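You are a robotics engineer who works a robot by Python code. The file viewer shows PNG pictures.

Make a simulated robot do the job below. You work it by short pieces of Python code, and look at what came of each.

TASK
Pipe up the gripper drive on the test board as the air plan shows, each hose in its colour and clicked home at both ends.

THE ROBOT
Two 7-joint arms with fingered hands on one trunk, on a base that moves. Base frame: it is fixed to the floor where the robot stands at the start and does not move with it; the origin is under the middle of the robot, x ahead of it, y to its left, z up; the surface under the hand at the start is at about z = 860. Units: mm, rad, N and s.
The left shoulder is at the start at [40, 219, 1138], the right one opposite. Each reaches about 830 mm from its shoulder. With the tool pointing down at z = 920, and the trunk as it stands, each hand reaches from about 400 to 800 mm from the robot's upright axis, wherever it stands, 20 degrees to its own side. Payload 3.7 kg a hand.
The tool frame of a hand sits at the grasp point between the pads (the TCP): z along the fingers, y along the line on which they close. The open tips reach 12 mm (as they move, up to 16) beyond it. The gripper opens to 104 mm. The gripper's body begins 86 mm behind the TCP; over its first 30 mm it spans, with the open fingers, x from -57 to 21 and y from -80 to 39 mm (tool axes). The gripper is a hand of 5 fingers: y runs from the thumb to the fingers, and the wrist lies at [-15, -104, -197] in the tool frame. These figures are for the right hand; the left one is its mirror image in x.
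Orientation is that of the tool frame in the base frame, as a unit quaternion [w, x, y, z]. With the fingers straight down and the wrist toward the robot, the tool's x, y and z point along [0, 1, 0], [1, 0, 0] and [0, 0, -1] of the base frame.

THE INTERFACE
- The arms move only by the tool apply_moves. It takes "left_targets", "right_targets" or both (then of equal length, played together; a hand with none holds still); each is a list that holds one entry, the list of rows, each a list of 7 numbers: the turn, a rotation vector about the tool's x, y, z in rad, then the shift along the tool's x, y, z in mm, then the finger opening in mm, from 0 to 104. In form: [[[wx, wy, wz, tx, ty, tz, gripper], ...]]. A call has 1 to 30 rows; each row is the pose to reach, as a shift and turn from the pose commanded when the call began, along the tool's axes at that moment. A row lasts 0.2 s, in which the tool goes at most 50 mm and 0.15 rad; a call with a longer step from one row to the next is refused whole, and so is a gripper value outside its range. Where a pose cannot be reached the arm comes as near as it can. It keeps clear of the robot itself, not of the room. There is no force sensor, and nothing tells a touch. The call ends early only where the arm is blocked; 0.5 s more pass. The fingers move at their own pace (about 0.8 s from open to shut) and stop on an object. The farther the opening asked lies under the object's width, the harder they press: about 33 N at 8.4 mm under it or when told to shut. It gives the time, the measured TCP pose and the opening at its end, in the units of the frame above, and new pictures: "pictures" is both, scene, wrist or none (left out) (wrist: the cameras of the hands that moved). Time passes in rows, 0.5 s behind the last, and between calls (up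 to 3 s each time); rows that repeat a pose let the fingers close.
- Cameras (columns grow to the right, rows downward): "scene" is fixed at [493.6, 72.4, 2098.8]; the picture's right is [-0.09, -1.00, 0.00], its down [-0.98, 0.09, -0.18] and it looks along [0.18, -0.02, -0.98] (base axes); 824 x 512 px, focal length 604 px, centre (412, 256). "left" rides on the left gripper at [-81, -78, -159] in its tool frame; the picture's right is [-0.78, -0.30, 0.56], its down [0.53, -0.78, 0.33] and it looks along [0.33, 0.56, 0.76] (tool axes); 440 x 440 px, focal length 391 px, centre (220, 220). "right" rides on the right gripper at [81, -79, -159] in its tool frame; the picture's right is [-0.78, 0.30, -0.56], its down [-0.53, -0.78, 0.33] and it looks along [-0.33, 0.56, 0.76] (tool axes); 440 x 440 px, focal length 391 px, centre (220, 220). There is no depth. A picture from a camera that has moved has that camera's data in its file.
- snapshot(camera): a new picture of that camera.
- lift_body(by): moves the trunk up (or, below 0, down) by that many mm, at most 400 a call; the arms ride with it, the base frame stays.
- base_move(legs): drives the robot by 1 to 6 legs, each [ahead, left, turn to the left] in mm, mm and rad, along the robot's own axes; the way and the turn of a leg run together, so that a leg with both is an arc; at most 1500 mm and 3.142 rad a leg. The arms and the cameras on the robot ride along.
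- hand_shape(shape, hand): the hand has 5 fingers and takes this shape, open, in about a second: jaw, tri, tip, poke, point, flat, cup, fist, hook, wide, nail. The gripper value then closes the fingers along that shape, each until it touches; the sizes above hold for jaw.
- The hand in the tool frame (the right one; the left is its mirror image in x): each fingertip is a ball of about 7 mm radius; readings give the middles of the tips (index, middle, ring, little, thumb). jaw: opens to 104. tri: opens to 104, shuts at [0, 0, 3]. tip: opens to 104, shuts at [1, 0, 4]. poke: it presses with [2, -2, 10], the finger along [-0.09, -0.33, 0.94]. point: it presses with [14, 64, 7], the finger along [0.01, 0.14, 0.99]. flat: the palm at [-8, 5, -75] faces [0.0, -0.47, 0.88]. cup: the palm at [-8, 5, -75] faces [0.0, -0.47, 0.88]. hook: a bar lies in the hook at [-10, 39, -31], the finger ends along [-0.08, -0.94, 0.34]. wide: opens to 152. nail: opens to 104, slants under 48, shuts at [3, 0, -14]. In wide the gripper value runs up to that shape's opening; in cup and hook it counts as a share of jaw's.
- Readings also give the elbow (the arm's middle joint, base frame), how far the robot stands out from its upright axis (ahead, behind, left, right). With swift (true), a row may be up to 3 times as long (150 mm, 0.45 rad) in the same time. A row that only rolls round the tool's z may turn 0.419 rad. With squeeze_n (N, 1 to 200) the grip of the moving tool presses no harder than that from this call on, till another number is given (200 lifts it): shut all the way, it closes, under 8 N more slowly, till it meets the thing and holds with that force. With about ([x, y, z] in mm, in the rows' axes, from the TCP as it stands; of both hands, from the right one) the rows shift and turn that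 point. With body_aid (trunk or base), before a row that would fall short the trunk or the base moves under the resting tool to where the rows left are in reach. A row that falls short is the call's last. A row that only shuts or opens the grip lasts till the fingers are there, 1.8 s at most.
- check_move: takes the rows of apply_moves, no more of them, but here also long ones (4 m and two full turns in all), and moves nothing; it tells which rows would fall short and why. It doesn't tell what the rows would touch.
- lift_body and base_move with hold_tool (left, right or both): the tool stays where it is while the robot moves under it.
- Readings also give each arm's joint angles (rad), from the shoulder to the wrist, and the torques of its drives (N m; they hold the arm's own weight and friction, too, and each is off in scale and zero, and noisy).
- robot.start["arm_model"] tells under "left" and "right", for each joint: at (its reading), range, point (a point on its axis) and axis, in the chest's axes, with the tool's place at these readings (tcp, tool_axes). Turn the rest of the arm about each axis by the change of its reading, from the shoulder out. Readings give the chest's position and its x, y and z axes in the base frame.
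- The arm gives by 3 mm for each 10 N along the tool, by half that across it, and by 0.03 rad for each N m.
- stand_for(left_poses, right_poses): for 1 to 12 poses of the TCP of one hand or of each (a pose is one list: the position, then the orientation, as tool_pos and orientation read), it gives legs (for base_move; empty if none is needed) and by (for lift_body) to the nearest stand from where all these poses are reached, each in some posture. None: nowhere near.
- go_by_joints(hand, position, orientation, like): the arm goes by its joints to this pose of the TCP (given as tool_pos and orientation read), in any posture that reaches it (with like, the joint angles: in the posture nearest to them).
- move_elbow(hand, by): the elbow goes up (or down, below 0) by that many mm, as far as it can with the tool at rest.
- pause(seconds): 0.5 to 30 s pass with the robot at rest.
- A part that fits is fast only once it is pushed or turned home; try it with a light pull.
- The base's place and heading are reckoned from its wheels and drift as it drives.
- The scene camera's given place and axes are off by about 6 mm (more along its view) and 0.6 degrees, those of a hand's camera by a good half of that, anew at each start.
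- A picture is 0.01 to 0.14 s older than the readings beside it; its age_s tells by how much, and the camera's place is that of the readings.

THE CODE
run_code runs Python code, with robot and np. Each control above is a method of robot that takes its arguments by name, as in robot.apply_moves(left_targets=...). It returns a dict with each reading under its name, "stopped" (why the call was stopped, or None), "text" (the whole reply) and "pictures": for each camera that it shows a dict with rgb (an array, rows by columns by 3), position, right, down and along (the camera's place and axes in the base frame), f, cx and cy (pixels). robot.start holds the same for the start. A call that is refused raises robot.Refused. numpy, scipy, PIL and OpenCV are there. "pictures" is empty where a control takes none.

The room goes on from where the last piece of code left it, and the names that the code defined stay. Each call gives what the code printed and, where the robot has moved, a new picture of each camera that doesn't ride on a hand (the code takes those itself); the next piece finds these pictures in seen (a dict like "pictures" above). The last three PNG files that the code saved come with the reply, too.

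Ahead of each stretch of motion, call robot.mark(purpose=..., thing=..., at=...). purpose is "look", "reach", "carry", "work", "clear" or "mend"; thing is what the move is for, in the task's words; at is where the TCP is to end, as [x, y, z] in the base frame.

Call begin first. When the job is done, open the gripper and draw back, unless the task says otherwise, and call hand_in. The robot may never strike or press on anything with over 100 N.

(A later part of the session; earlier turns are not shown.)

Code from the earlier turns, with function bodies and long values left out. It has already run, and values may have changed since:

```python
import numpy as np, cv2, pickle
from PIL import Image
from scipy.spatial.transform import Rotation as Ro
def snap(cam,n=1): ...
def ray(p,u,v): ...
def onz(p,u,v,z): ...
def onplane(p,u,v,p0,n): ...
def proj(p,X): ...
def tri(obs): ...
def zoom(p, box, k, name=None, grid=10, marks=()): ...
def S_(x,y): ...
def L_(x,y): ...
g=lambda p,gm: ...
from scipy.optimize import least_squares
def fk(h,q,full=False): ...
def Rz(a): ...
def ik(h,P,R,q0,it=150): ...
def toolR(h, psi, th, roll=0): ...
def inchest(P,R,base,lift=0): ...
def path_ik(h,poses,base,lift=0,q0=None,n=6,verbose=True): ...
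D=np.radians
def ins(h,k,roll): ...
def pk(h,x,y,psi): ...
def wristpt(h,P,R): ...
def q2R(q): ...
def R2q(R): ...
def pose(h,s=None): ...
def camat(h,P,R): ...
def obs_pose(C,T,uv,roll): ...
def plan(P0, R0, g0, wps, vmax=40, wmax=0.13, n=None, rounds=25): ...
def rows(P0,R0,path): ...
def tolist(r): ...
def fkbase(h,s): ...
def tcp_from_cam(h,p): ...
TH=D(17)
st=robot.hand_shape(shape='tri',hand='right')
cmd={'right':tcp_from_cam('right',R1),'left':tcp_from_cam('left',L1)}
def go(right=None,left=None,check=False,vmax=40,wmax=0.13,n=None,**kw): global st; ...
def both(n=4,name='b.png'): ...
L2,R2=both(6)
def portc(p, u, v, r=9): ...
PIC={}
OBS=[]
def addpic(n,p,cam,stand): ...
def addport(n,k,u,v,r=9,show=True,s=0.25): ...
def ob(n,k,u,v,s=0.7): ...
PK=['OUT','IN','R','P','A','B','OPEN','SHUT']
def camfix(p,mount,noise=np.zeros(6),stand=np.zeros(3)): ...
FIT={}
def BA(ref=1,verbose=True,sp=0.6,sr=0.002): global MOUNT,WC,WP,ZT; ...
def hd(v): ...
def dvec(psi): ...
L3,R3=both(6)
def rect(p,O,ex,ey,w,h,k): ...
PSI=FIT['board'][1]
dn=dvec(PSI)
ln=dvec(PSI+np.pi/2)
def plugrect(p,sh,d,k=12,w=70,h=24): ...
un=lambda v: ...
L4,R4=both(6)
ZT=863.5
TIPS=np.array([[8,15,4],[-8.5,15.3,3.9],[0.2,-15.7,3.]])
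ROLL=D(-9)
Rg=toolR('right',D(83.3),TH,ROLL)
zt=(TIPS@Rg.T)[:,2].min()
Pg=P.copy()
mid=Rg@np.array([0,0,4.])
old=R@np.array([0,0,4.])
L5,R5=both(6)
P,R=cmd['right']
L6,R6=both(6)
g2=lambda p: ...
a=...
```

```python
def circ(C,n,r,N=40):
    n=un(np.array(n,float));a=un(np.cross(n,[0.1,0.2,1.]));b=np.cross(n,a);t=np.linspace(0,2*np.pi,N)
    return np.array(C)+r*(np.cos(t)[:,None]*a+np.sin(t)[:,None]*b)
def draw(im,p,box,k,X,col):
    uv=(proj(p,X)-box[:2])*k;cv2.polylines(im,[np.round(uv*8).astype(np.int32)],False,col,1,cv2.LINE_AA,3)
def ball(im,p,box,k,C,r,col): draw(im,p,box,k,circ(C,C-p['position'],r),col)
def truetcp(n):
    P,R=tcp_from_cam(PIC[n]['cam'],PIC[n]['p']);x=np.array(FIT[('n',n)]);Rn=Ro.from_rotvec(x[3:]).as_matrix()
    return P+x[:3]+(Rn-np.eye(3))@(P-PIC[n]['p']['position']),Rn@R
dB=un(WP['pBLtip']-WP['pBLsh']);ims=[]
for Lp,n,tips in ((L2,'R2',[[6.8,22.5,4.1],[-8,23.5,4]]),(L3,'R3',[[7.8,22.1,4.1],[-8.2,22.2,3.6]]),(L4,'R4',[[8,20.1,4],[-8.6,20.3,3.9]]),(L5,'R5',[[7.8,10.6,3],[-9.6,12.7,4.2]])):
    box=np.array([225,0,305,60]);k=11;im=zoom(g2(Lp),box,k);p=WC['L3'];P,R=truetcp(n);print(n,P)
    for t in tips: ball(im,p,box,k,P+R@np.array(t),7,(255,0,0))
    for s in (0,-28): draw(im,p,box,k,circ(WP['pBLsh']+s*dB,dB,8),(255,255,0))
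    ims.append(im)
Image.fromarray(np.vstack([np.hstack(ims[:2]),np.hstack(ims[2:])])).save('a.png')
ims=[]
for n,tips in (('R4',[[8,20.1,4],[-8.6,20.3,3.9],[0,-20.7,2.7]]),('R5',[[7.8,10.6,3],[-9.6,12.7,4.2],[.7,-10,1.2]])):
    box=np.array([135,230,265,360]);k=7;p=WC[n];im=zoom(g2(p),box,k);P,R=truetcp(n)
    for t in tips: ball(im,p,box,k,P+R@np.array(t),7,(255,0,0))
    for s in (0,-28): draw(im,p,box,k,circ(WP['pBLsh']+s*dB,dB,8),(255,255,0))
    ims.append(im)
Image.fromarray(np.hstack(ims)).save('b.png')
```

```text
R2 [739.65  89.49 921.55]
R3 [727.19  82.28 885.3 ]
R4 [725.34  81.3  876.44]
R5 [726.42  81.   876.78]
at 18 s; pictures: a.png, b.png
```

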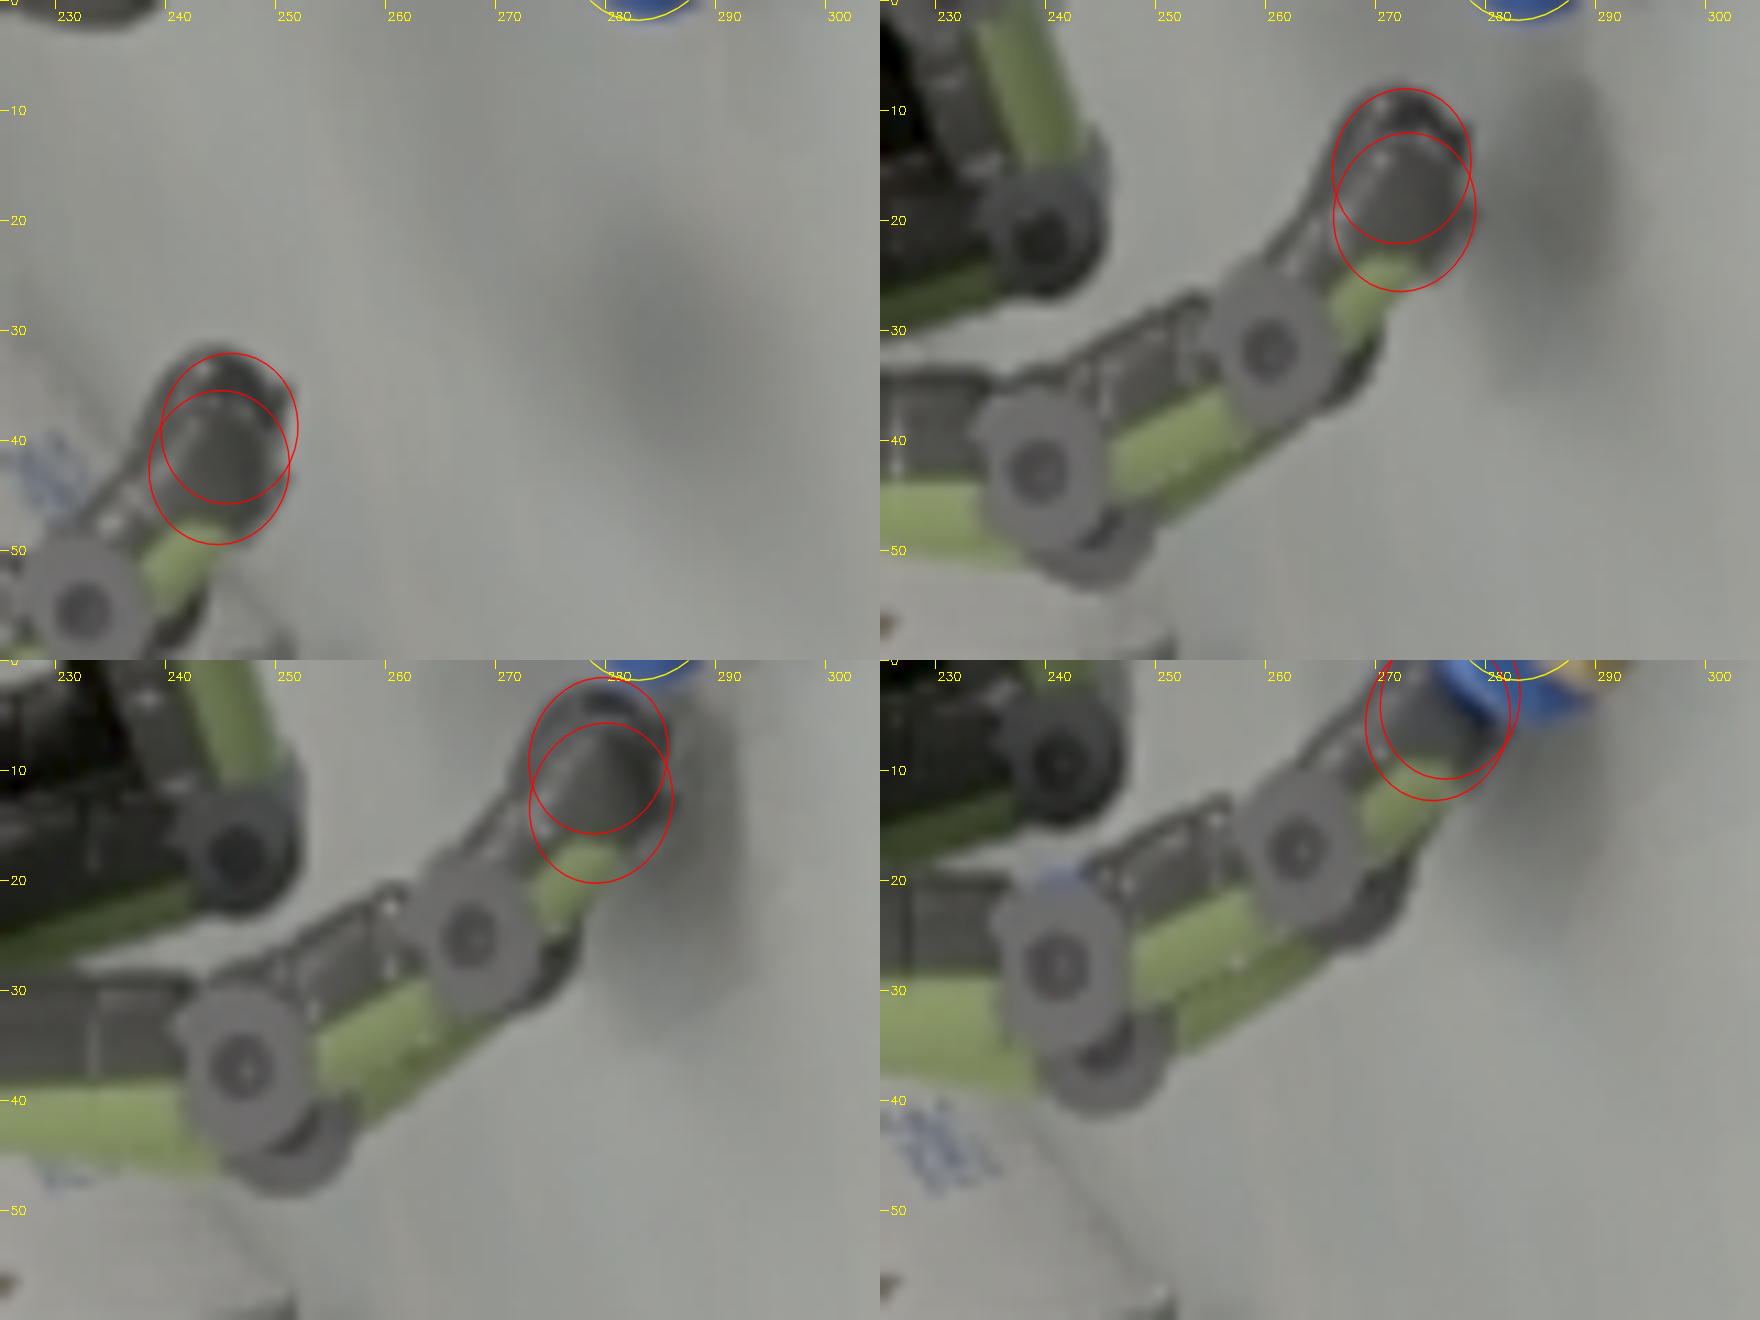

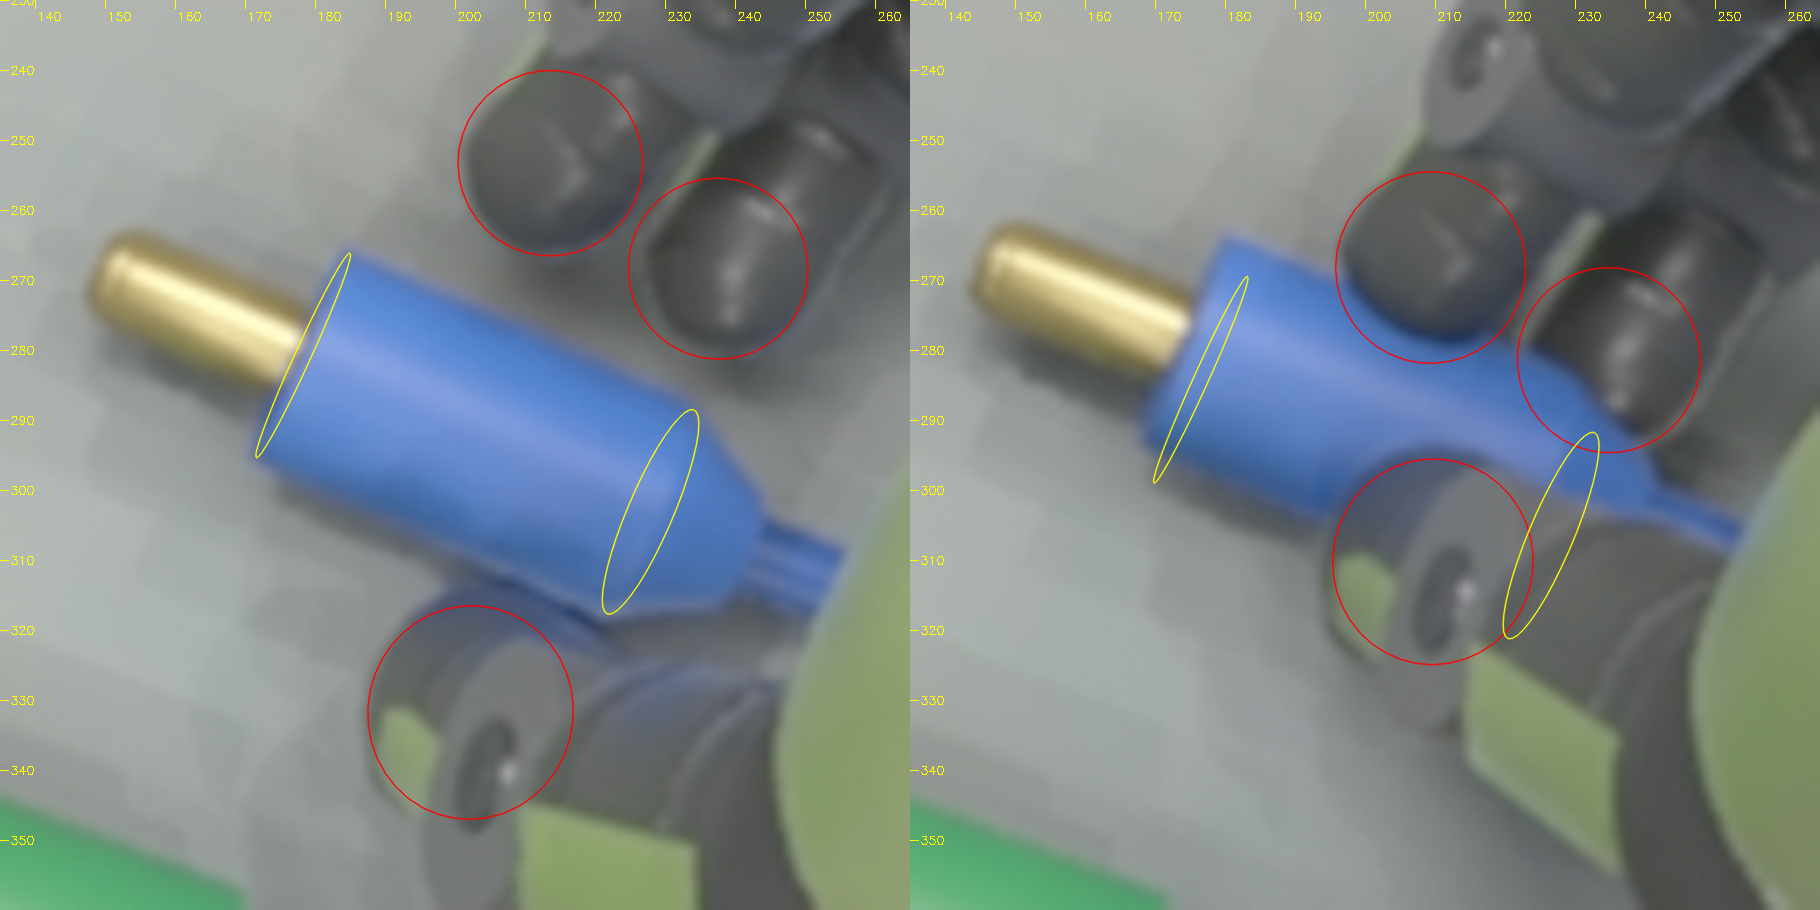

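```python
from scipy.ndimage import map_coordinates
CH={'blue':np.array([-.5,-.5,1]),'green':np.array([-1,1,0.]),'red':np.array([1,-.5,-.5]),'yellow':np.array([.5,.5,-1]),'brass':np.array([.6,.4,-1])}
def pdir(psi,pit): return np.array([np.cos(psi)*np.cos(pit),np.sin(psi)*np.cos(pit),np.sin(pit)])
def silh(p,sh,d):
    # silhouette samples: 3d point, 3d point a little outward, kind
    v=sh-p['position'];s=un(np.cross(d,v));w=np.cross(s,d);w*=np.sign(w@v)  # w points away from the camera
    X=[];O=[];K=[]
    for sg in (1,-1):
        for a in np.arange(-26.5,-1,1.5): X.append(sh+a*d+sg*8*s);O.append(sg*s);K.append(0)
        for a in (-34,-32.5,-31): X.append(sh+a*d+sg*(8+(a+28.5)*0.6)*s);O.append(un(sg*s-.6*d));K.append(3)
        for a in np.arange(4,13.6,1.5): X.append(sh+a*d+sg*3.5*s);O.append(sg*s);K.append(1)
    far=np.sign(un(v)@d)  # camera behind the plug: near rim hidden? the rim that makes the outline
    for t in (-62,-52,-42,42,52,62):
        t=D(t);X.append(sh+8*(np.sin(t)*s+np.cos(t)*w*far));O.append(d);K.append(0)
    c=abs(un(v)@d);nrm=un(d-un(v)*(un(v)@d))
    for t in (-1,0,1): X.append(sh+14*d+far*1.5*w*np.sqrt(1-(t/1.5)**2)+t*s+2*nrm);O.append(nrm);K.append(2)
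    return np.array(X),np.array(O),np.array(K)
def edges(p,sh,d,col,rng):
    X,O,K=silh(p,sh,d);uv=proj(p,X);nn=proj(p,X+.2*O)-uv;nn/=np.linalg.norm(nn,axis=1)[:,None]
    sc=p['f']/((sh-p['position'])@p['along']);f=p['rgb'].astype(float);lum=f.mean(2)+15
    maps={c:(f@CH[c])/np.sqrt(lum)*10 for c in (col,'brass')};out=[]
    gap=max(1.5,min(2.2,1.3*sc))
    for i in range(len(X)):
        m=maps[col if K[i] in(0,3) else 'brass'];t=np.arange(-rng-gap,rng+gap+.01,.1);q=uv[i]+t[:,None]*nn[i]-.5
        if q.min()<0 or q[:,0].max()>m.shape[1]-1 or q[:,1].max()>m.shape[0]-1: continue
        pr=map_coordinates(m,[q[:,1],q[:,0]],order=1);k=int(round(gap/.1));dd=pr[:-2*k]-pr[2*k:];j=dd.argmax()
        if dd[j]<14 or j==0 or j==len(dd)-1: continue
        mid=(pr[j]+pr[j+2*k])/2;seg=pr[j:j+2*k+1];c=np.argmax(seg<mid);e=t[j+c-1]+.1*(seg[c-1]-mid)/(seg[c-1]-seg[c]+1e-9)
        out.append((i,uv[i]+e*nn[i],nn[i]))
    return out
def fitplug(views,col,sh,psi,pit=0.,prior=None,rngs=(5,3,2,1.5),name='c.png',use=None):
    x=np.r_[sh,psi,pit,np.zeros(2*len(views))];x0=x.copy()
    for rng in rngs:
        E=[edges(p,x[:3],pdir(x[3],x[4]),col,rng) for p in views]
        if use: E=[[e for e in Ei if use(j,e)] for j,Ei in enumerate(E)]
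        def res(x):
            r=[]
            for j,(p,Ei) in enumerate(zip(views,E)):
                if not Ei: continue
                X,O,K=silh(p,x[:3],pdir(x[3],x[4]));uv=proj(p,X)
                r+=[((uv[i]-e)@n+x[5+2*j+(K[i] in(1,2))])/(0.8 if K[i]==3 else .4) for i,e,n in Ei]
            return np.r_[r,x[5:]/.4,(x[:5]-x0[:5])/[15,15,15,.3,.3],prior(x) if prior else []]
        sol=least_squares(res,x,loss='cauchy',x_scale=np.r_[1,1,1,.02,.02,np.ones(2*len(views))]);x=sol.x
    sd=np.sqrt(np.diag(np.linalg.inv(sol.jac.T@sol.jac)));d=pdir(x[3],x[4]);ims=[]
    for p,Ei in zip(views,E):
        c=proj(p,x[:3]-8*d);hw=int(42*p['f']/((x[:3]-p['position'])@p['along']));k=max(1,int(round(400/hw)));box=np.array([int(c[0])-hw,int(c[1])-hw,int(c[0])+hw,int(c[1])+hw])
        im=zoom(g(p,.8),box,k)
        for q in proj(p,silh(p,x[:3],d)[0]): cv2.circle(im,tuple(int(v) for v in np.round((q-box[:2])*k)),2,(255,255,255),-1)
        for i,e,n in Ei: cv2.circle(im,tuple(int(v) for v in np.round((e-box[:2])*k)),4,(255,0,255),1)
        ims.append(cv2.resize(im,(800,800)))
    if name: Image.fromarray(np.hstack(ims)).save(name)
    print('plug sh',x[:3],'tip',x[:3]+16*d,'psi %.1f pitch %.1f'%(np.degrees(x[3]),np.degrees(x[4])),'sd',sd[:3],np.degrees(sd[3:5]),'n',[len(e) for e in E],'bias',x[5:])
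    return x[:3],x[3],x[4]
ZT=862.6
ontable=lambda x:[(x[2]-ZT-8)/.05,x[4]/.002]
sh,psi,_=fitplug([WC['R6']],'blue',onz(WC['R6'],100+492/6,200+878/6,ZT+8),D(83),prior=ontable)
```

```text
plug sh [729.83 104.61 870.6 ] tip [732.07 120.45 870.6 ] psi 82.0 pitch -0.0 sd [0.06 0.17 0.05] [0.19 0.12] n [62] bias [ 0.39 -0.33]
at 18 s; pictures: c.png
```

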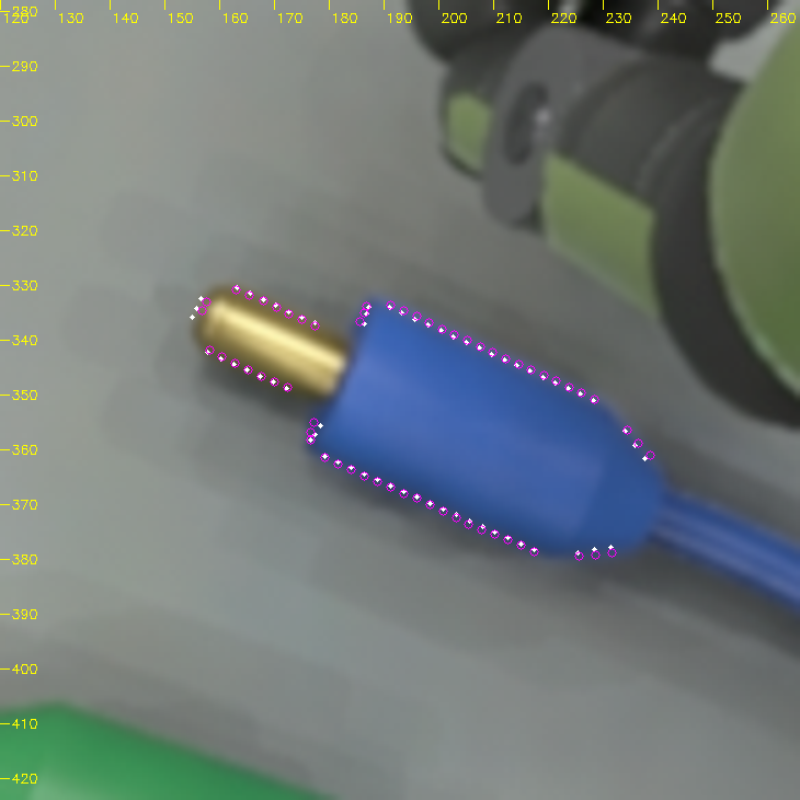

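```python
TH=D(10);ROLL=D(-4)
def grasp_pose(sh,psi,th=None,roll=None,front=19.,press=0.8,off=(0.2,1.3,1.0)):
    R=toolR('right',psi,TH if th is None else th,ROLL if roll is None else roll)
    zt=(TIPS@R.T)[:,2].min();d=dvec(psi);l=dvec(psi+np.pi/2)
    P=sh-front*d-l*(l@(R@np.array([0,0,3.5])));P[2]=ZT+7.7-zt-press
    return P-np.array(off),R
Pg,Rg=grasp_pose(sh,psi);print(Pg)
robot.mark(purpose="mend",thing="blue hose, left plug",at=[float(v) for v in Pg])
go(right=[(Pg+[0,0,20],Rg,30,14),(Pg+[0,0,6],Rg,28,8),(Pg,Rg,25,4)])
print(st['right_fingertips'])
R7a=snap('right',4)
go(right=[(Pg,Rg,0)],n=2,squeeze_n=10)
print(st['right_fingertips'])
L7,R7=both(6)
Image.fromarray(np.hstack([zoom(R7a,(130,220,280,370),6),zoom(R7,(130,220,280,370),6)])).save('c.png')
```

```text
[726.74  84.53 872.74]
right N 8 at [725.5  86.3 874.6] off [-1.24  1.77  1.86] rot [-2.  2.  2.] w 23.3 q [1.096, 1.091, -1.333, 2.244, -2.588, 1.494, -1.379] elb [571.4, -238.2, 1067.8]
stopped: None t 19.7 chest [205.8, 140.1, 1140.0]
[[8.0, 15.3, 3.0], [-8.8, 15.5, 2.2], [-25.1, -7.0, -58.5], [-36.2, -8.0, -65.0], [1.4, -10.4, 2.1]]
right N 2 at [725.8  86.2 874.8] off [-0.94  1.67  2.06] rot [-2. -0. -1.] w 16.3 q [1.096, 1.091, -1.333, 2.246, -2.588, 1.492, -1.379] elb [572.1, -240.8, 1068.9]
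stopped: None t 21.0 chest [206.0, 140.1, 1140.0]
[[7.6, 14.2, 3.8], [-8.9, 14.3, 2.8], [-25.4, -6.3, -64.2], [-35.7, -7.4, -69.3], [1.4, -12.2, 1.8]]
left camTCP [ 803.17  411.39 1010.83] -cmd [1.62 1.85 0.4 ] [ 0.4 -3.3  1.1]
right camTCP [726.64  86.32 874.03] -cmd [-0.1  1.8  1.3] [-0.2  0.7  3.4]
at 21 s; pictures: scene, b.png, c.png
```

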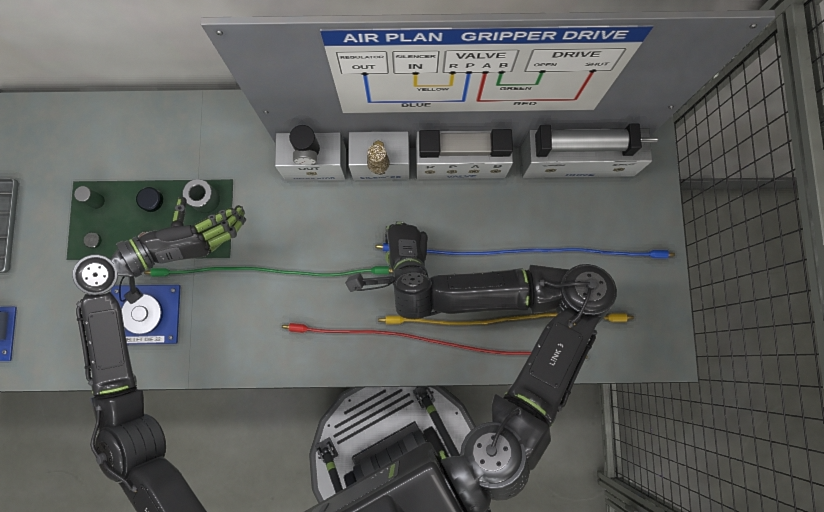

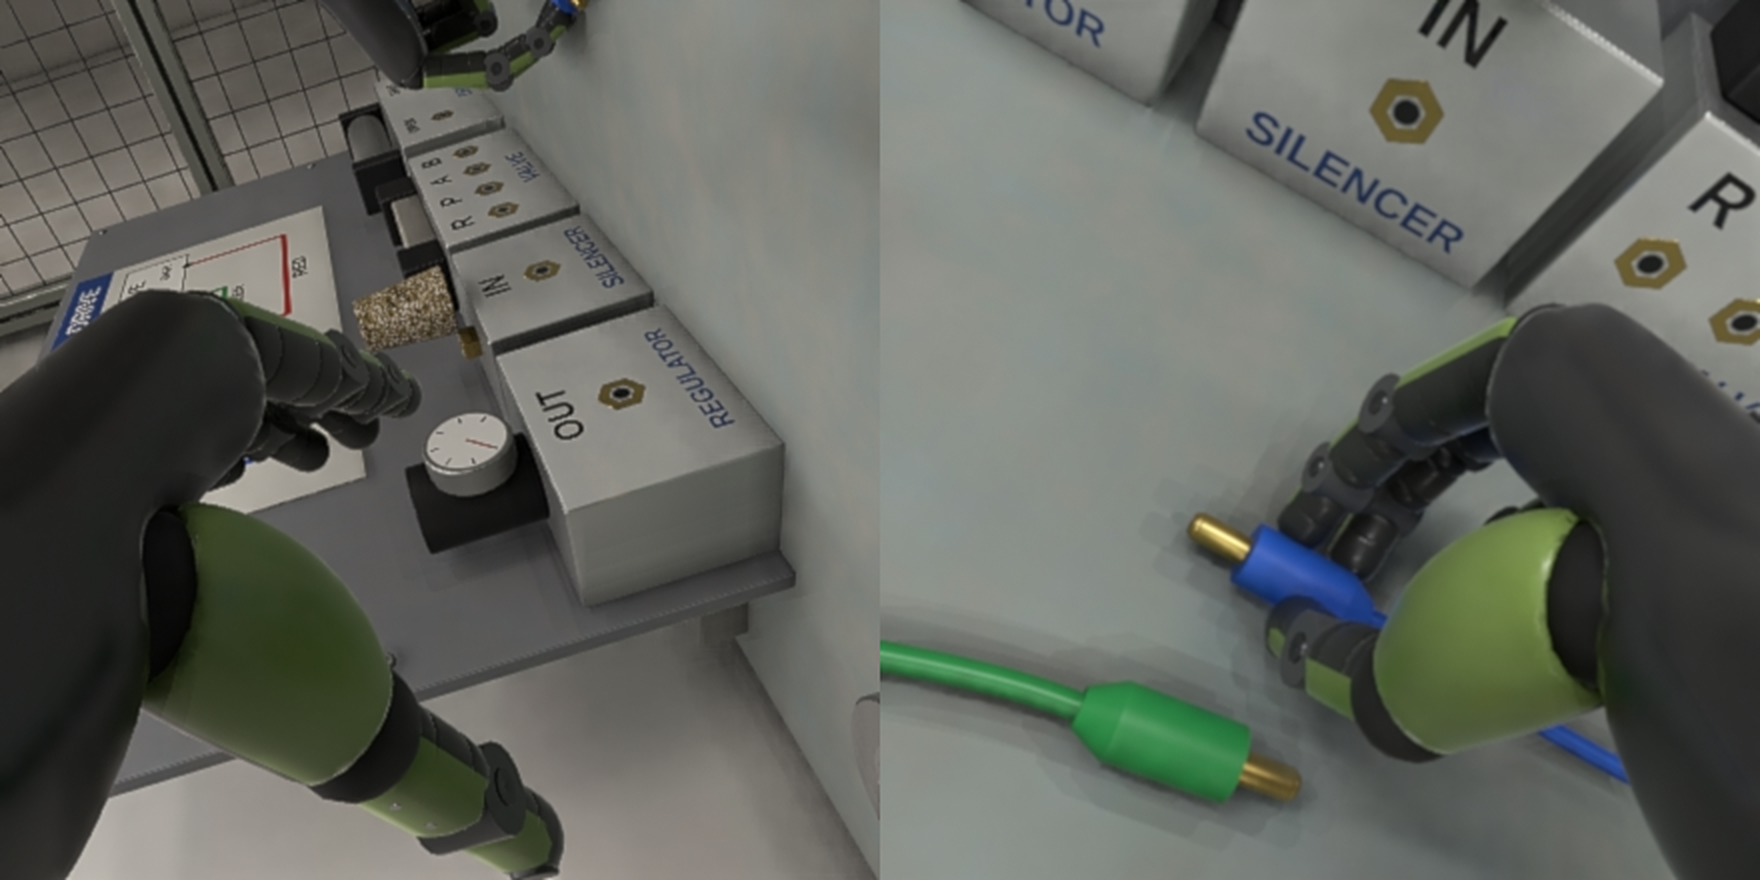

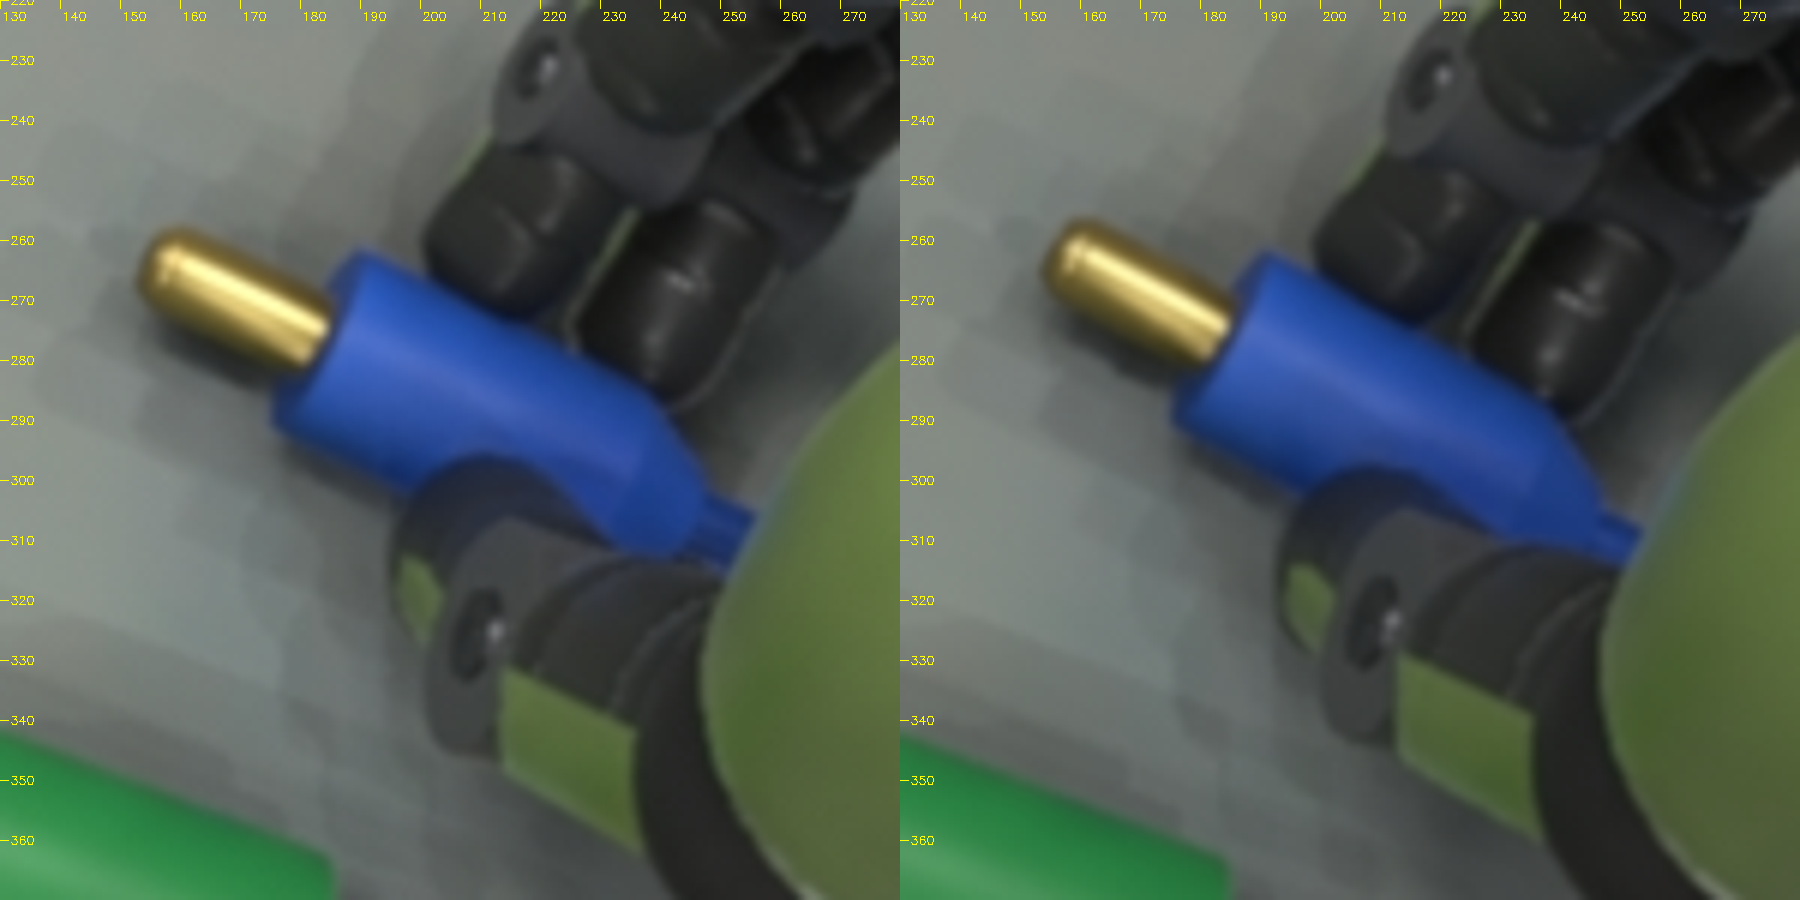

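```python
P,R=cmd['right']
robot.mark(purpose="carry",thing="blue hose, left plug",at=[750,110,915])
go(right=[(P+[0,1,12],R,0,8),(P+[22,22,42],R,0)],vmax=20)
print(st['right_fingertips'])
L8,R8=both(6)
Image.fromarray(np.hstack([zoom(R8,(130,220,280,370),6),zoom(g2(L8),(200,0,300,100),9)])).save('c.png')
```

```text
right N 6 at [748.3 107.2 914.6] off [-0.44  0.67 -0.14] rot [-1.  1. -1.] w 16.4 q [1.199, 1.011, -1.276, 2.169, -2.475, 1.562, -1.454] elb [590.7, -217.4, 1075.3]
stopped: None t 22.7 chest [206.2, 140.3, 1140.0]
[[9.6, 13.0, 3.0], [-8.9, 14.3, 2.8], [-25.2, -4.2, -66.1], [-37.0, -4.3, -70.3], [0.1, -12.0, 2.4]]
left camTCP [ 803.26  411.38 1010.84] -cmd [1.71 1.84 0.41] [ 0.4 -3.4  1. ]
right camTCP [749.55 107.24 913.07] -cmd [ 0.81  0.72 -1.67] [0.1 3.6 1.7]
at 23 s; pictures: scene, b.png, c.png
```

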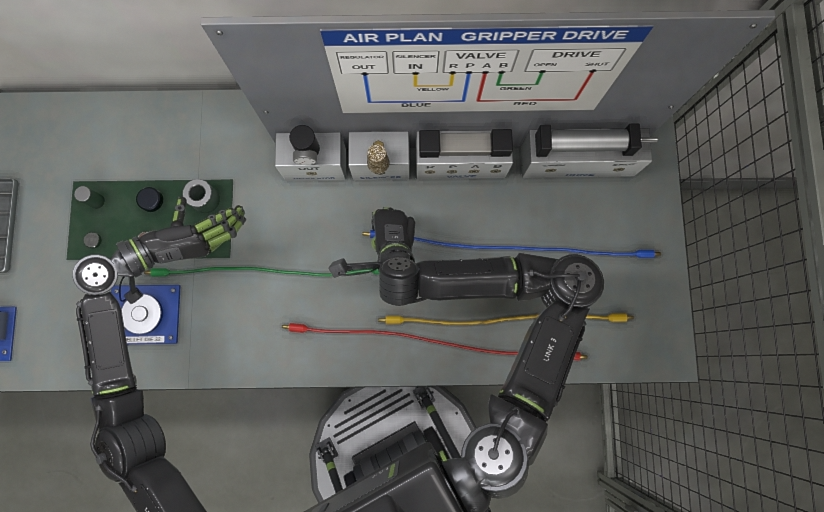

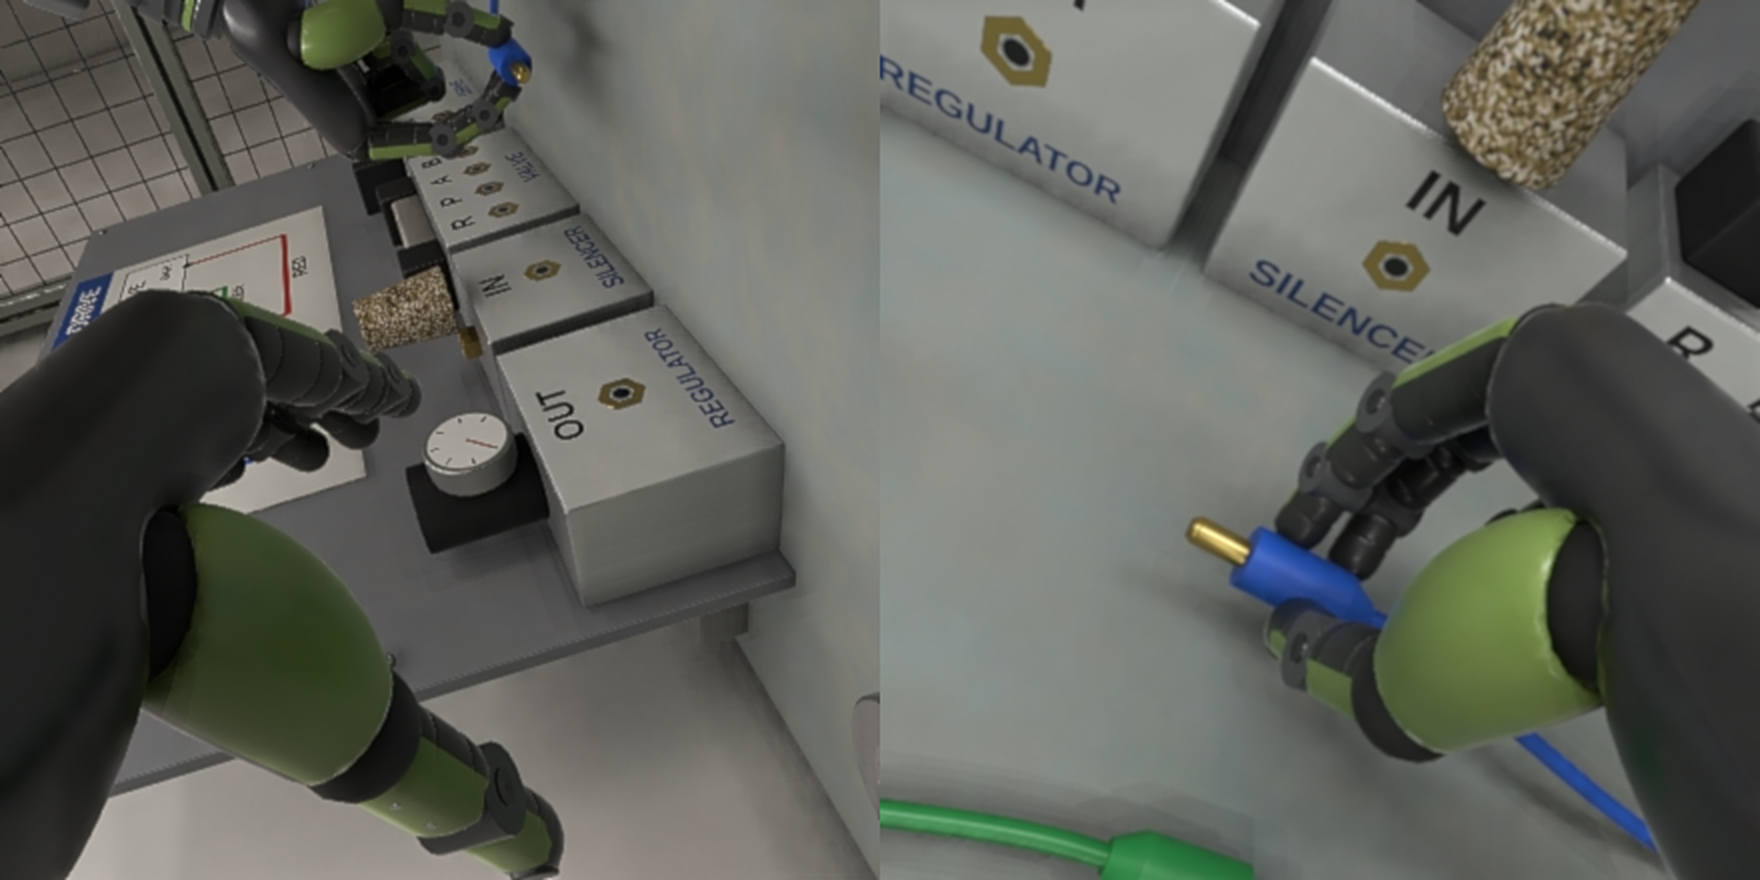

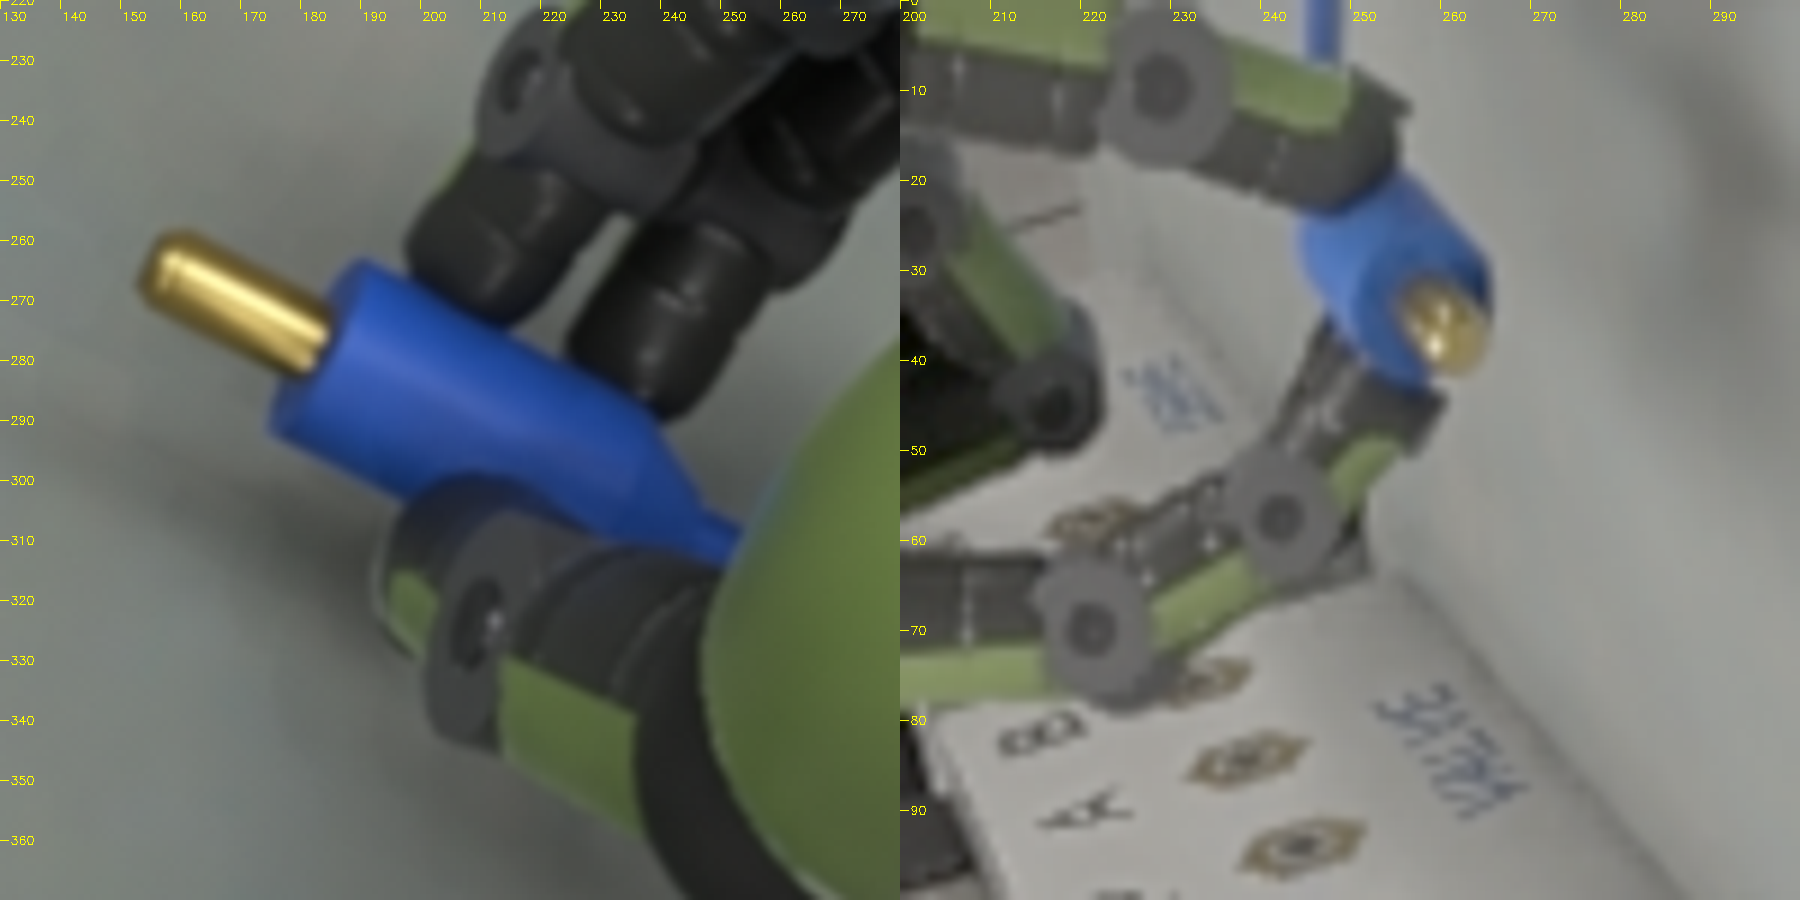

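```python
from scipy.ndimage import gaussian_filter
def portfit(p,X,maxs=4,mask=None):
    c=proj(p,X);cs=proj(p,circ(X,dn,15.0));x0,y0=np.floor(cs.min(0)-maxs-2).astype(int);x1,y1=np.ceil(cs.max(0)+maxs+2).astype(int)
    H,W=p['rgb'].shape[:2]
    if c[0]<4 or c[1]<4 or c[0]>W-4 or c[1]>H-4: return None
    k=4;u,v=np.meshgrid(x0+(np.arange((x1-x0)*k)+.5)/k,y0+(np.arange((y1-y0)*k)+.5)/k)
    d=p['along']+((u-p['cx'])/p['f'])[...,None]*p['right']+((v-p['cy'])/p['f'])[...,None]*p['down']
    Q=p['position']+d*(((X-p['position'])@dn)/(d@dn))[...,None]-X;a=Q@ln;b=Q[...,2]
    hx=np.max([np.abs(a*np.cos(t)+b*np.sin(t)) for t in (0,np.pi/3,-np.pi/3)],0)
    T=[gaussian_filter(m.astype(float),0.85*k) for m in ((hx<10.65)&(hx>5.65),np.hypot(a,b)<4.2)]
    sel=(hx<13.5)[k//2::k,k//2::k];yy,xx=np.nonzero(sel);px=np.c_[xx+x0,yy+y0];f=p['rgb'].astype(float)
    def res(s,full=False):
        si=np.round(s).astype(int) if not full else s0
        q=px+si;ok=(q[:,0]>=0)&(q[:,1]>=0)&(q[:,0]<W)&(q[:,1]<H)
        if mask is not None: ok&=mask(q+.5)
        q=q[ok];Y=f[q[:,1],q[:,0]];t=(q+.5-s-[x0,y0])*k-.5
        A=np.c_[np.ones(len(q)),*[map_coordinates(m,[t[:,1],t[:,0]],order=1) for m in T]]
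        co=np.linalg.lstsq(A,Y,rcond=None)[0];r=Y-A@co
        return r.ravel() if full else ((r**2).sum()/((Y-Y.mean(0))**2).sum()+(co[2].mean()>0))
    G=[np.array([i,j],float) for i in range(-maxs,maxs+1) for j in range(-maxs,maxs+1)]
    s0=min(G,key=res).astype(int);sol=least_squares(lambda s:res(s,True),s0+.01,loss='soft_l1',f_scale=6,diff_step=None,x_scale=1)
    return c+sol.x,res(sol.x),sol.x
STAND=1
def reg(n,p,cam,keys=None,maxs=4,thr=0.3,quiet=False):
    addpic(n,p,cam,STAND);OBS[:]=[o for o in OBS if o[0]!=n];p0=camfix(p,MOUNT[cam]);got=[]
    for k in keys or PK:
        if (WP[k]-p0['position'])@p0['along']<50 or (WP[k]-p0['position'])@dn<25: continue
        r=portfit(p0,WP[k],maxs)
        if r is None: continue
        if not quiet: print(' ',n,k,r[0],'q %.2f'%r[1],'shift',r[2])
        if r[1]<thr: got.append((k,r[0]));OBS.append((n,k,r[0],0.25))
    sol=least_squares(lambda x:np.r_[x/np.array([.6]*3+[.002]*3),np.ravel([(proj(camfix(p,MOUNT[cam],x),WP[k])-uv)/.25 for k,uv in got])],np.zeros(6),x_scale=[1,1,1,.003,.003,.003])
    FIT[('n',n)]=list(sol.x);WC[n]=camfix(p,MOUNT[cam],sol.x);print(n,'ports',[k for k,_ in got],'corr',sol.x*[1,1,1,1e3,1e3,1e3],'cost %.1f'%sol.cost);return WC[n]
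l8=reg('L8',L8,'left',['OUT','IN','R','P']);r8=reg('R8',R8,'right',['OUT','IN'])
P,R=truetcp('R8');d0=dvec(D(82))
sh,psi,pit=fitplug([r8,l8],'blue',P+19*d0-[0,0,4],D(82),rngs=(4,2,1.5))
print('in tool',R.T@(sh-P),R.T@pdir(psi,pit))
```

```text
L8 OUT [310.85 196.64] q 0.05 shift [-0.04 -0.34]
  L8 IN [271.09 135.16] q 0.06 shift [-0.09 -0.19]
  L8 R [251.86 104.93] q 0.07 shift [ 0.19 -0.13]
  L8 P [244.9   94.11] q 0.07 shift [ 0.22 -0.1 ]
L8 ports ['OUT', 'IN', 'R', 'P'] corr [ 0.14  0.29 -0.05 -0.51  0.06 -0.05] cost 0.7
  R8 OUT [68.06 26.39] q 0.02 shift [1.54 3.64]
  R8 IN [257.99 133.64] q 0.02 shift [-0.77  2.15]
R8 ports ['OUT', 'IN'] corr [-0.75  0.49  1.63  0.66 -2.51  1.43] cost 8.0
plug sh [753.23 127.32 910.02] tip [755.74 143.12 909.74] psi 81.0 pitch -1.0 sd [0.11 0.19 0.17] [0.58 0.78] n [48, 53] bias [ 0.43 -0.48  0.4   0.03]
in tool [18.55  0.92  8.28] [0.98 0.02 0.19]
at 23 s; pictures: c.png
```

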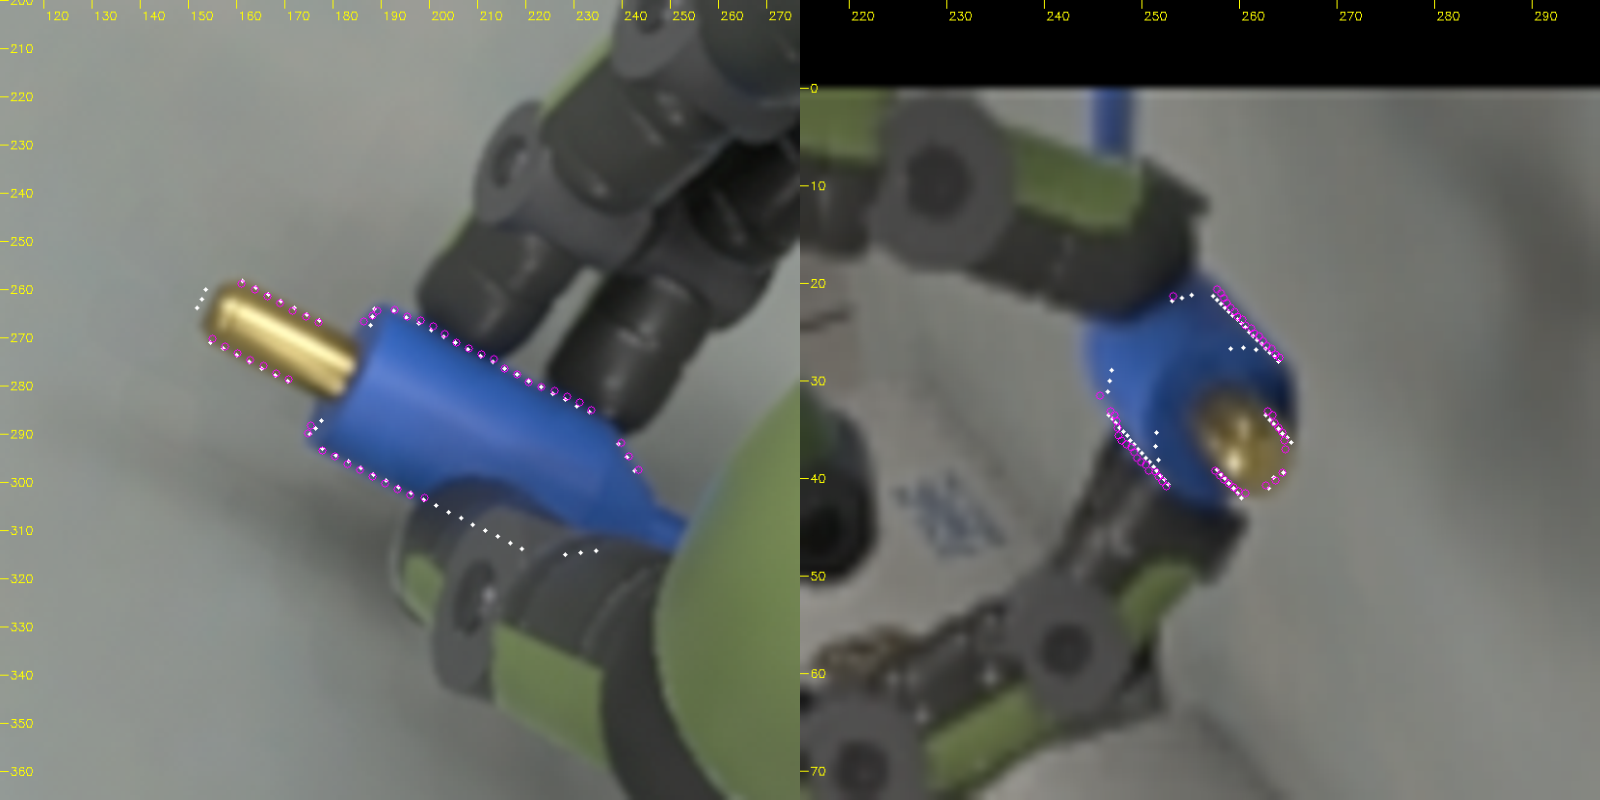

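```python
HELD=(R.T@(sh-P),R.T@pdir(psi,pit))
def ins_pose(k,gap,roll,held=None,pitch=0.):
    s_t,d_t=held or HELD;R=toolR('right',PSI,TH,D(roll));a=R@d_t;tg=pdir(PSI,pitch);w=np.cross(a,tg);R=Ro.from_rotvec(w).as_matrix()@R
    return WP[k]-(gap+16)*dn-R@s_t,R
PSI=FIT['board'][1];dn=dvec(PSI);ln=dvec(PSI+np.pi/2)
P1,R1_=ins_pose('OUT',45,22);P2,_=ins_pose('OUT',-22,22);print(P1,P2)
go(right=[(P1,R1_,0),(P2,R1_,0)],check=True)
path_ik('right',[(P1,R1_),(P2,R1_)],(205,140,.407),2,q0=st['right_joint angles']);
```

```text
[807.98 239.97 916.  ] [874.76 234.51 916.  ]
16 every row is in reach
right fingertips at the last pose, as now bent (base frame): [[882.0, 223.0, 911.0], [865.0, 224.0, 907.0], [835.0, 219.0, 974.0], [822.0, 220.0, 976.0], [875.0, 247.0, 920.0]]
right [808. 240. 916.] err 0 0.00 q [ 1.72  0.31 -1.88  1.17 -1.56  1.61 -0.16] elb [ 640.    3. 1180.] wr [ 756.  269. 1132.]
right [875. 235. 916.] err 0 0.00 q [ 1.64  0.19 -1.81  0.75 -1.64  1.61 -0.46] elb [ 635.   39. 1157.] wr [ 822.  263. 1132.]
at 23 s; pictures: scene
```

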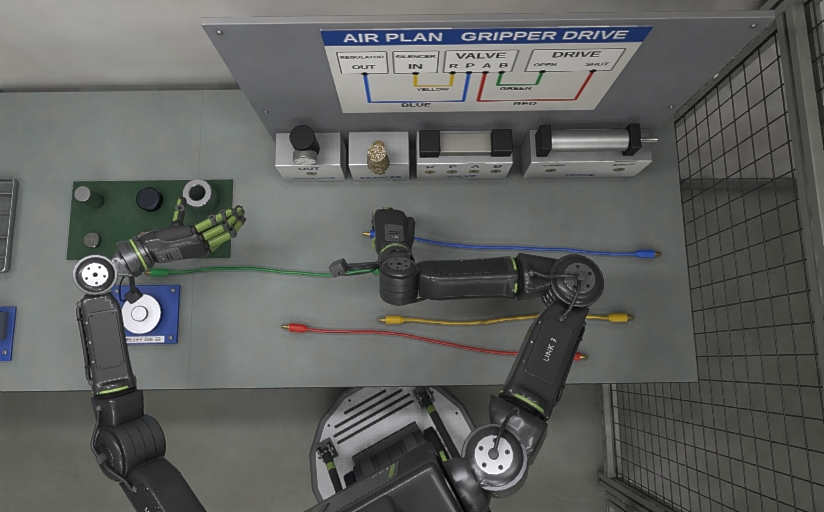

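```python
robot.mark(purpose="carry",thing="blue hose, left plug to regulator OUT",at=[float(v) for v in P1])
go(right=[(P1-[0.3,1.0,0],R1_,0)],vmax=25,wmax=0.11)
print(st['right_fingertips'])
L9,R9=both(6)
```

```text
right N 16 at [806.7 241.1 917.1] off [-0.98  2.13  1.1 ] rot [-1. -4. -5.] w 14.1 q [1.553, 0.337, -1.543, 1.196, -1.829, 1.803, -0.171] elb [645.5, -8.2, 1128.0]
stopped: None t 26.4 chest [207.3, 140.5, 1136.7]
[[9.6, 13.0, 3.0], [-8.9, 14.3, 2.8], [-25.2, -4.2, -66.1], [-37.0, -4.3, -70.3], [0.1, -12.0, 2.4]]
left camTCP [ 803.25  412.19 1010.94] -cmd [1.7  2.64 0.52] [ 0.7 -4.5 -1.1]
right camTCP [806.69 239.83 917.27] -cmd [-0.99  0.86  1.27] [-0.5 -5.4 -1. ]
at 26 s; pictures: scene, b.png
```

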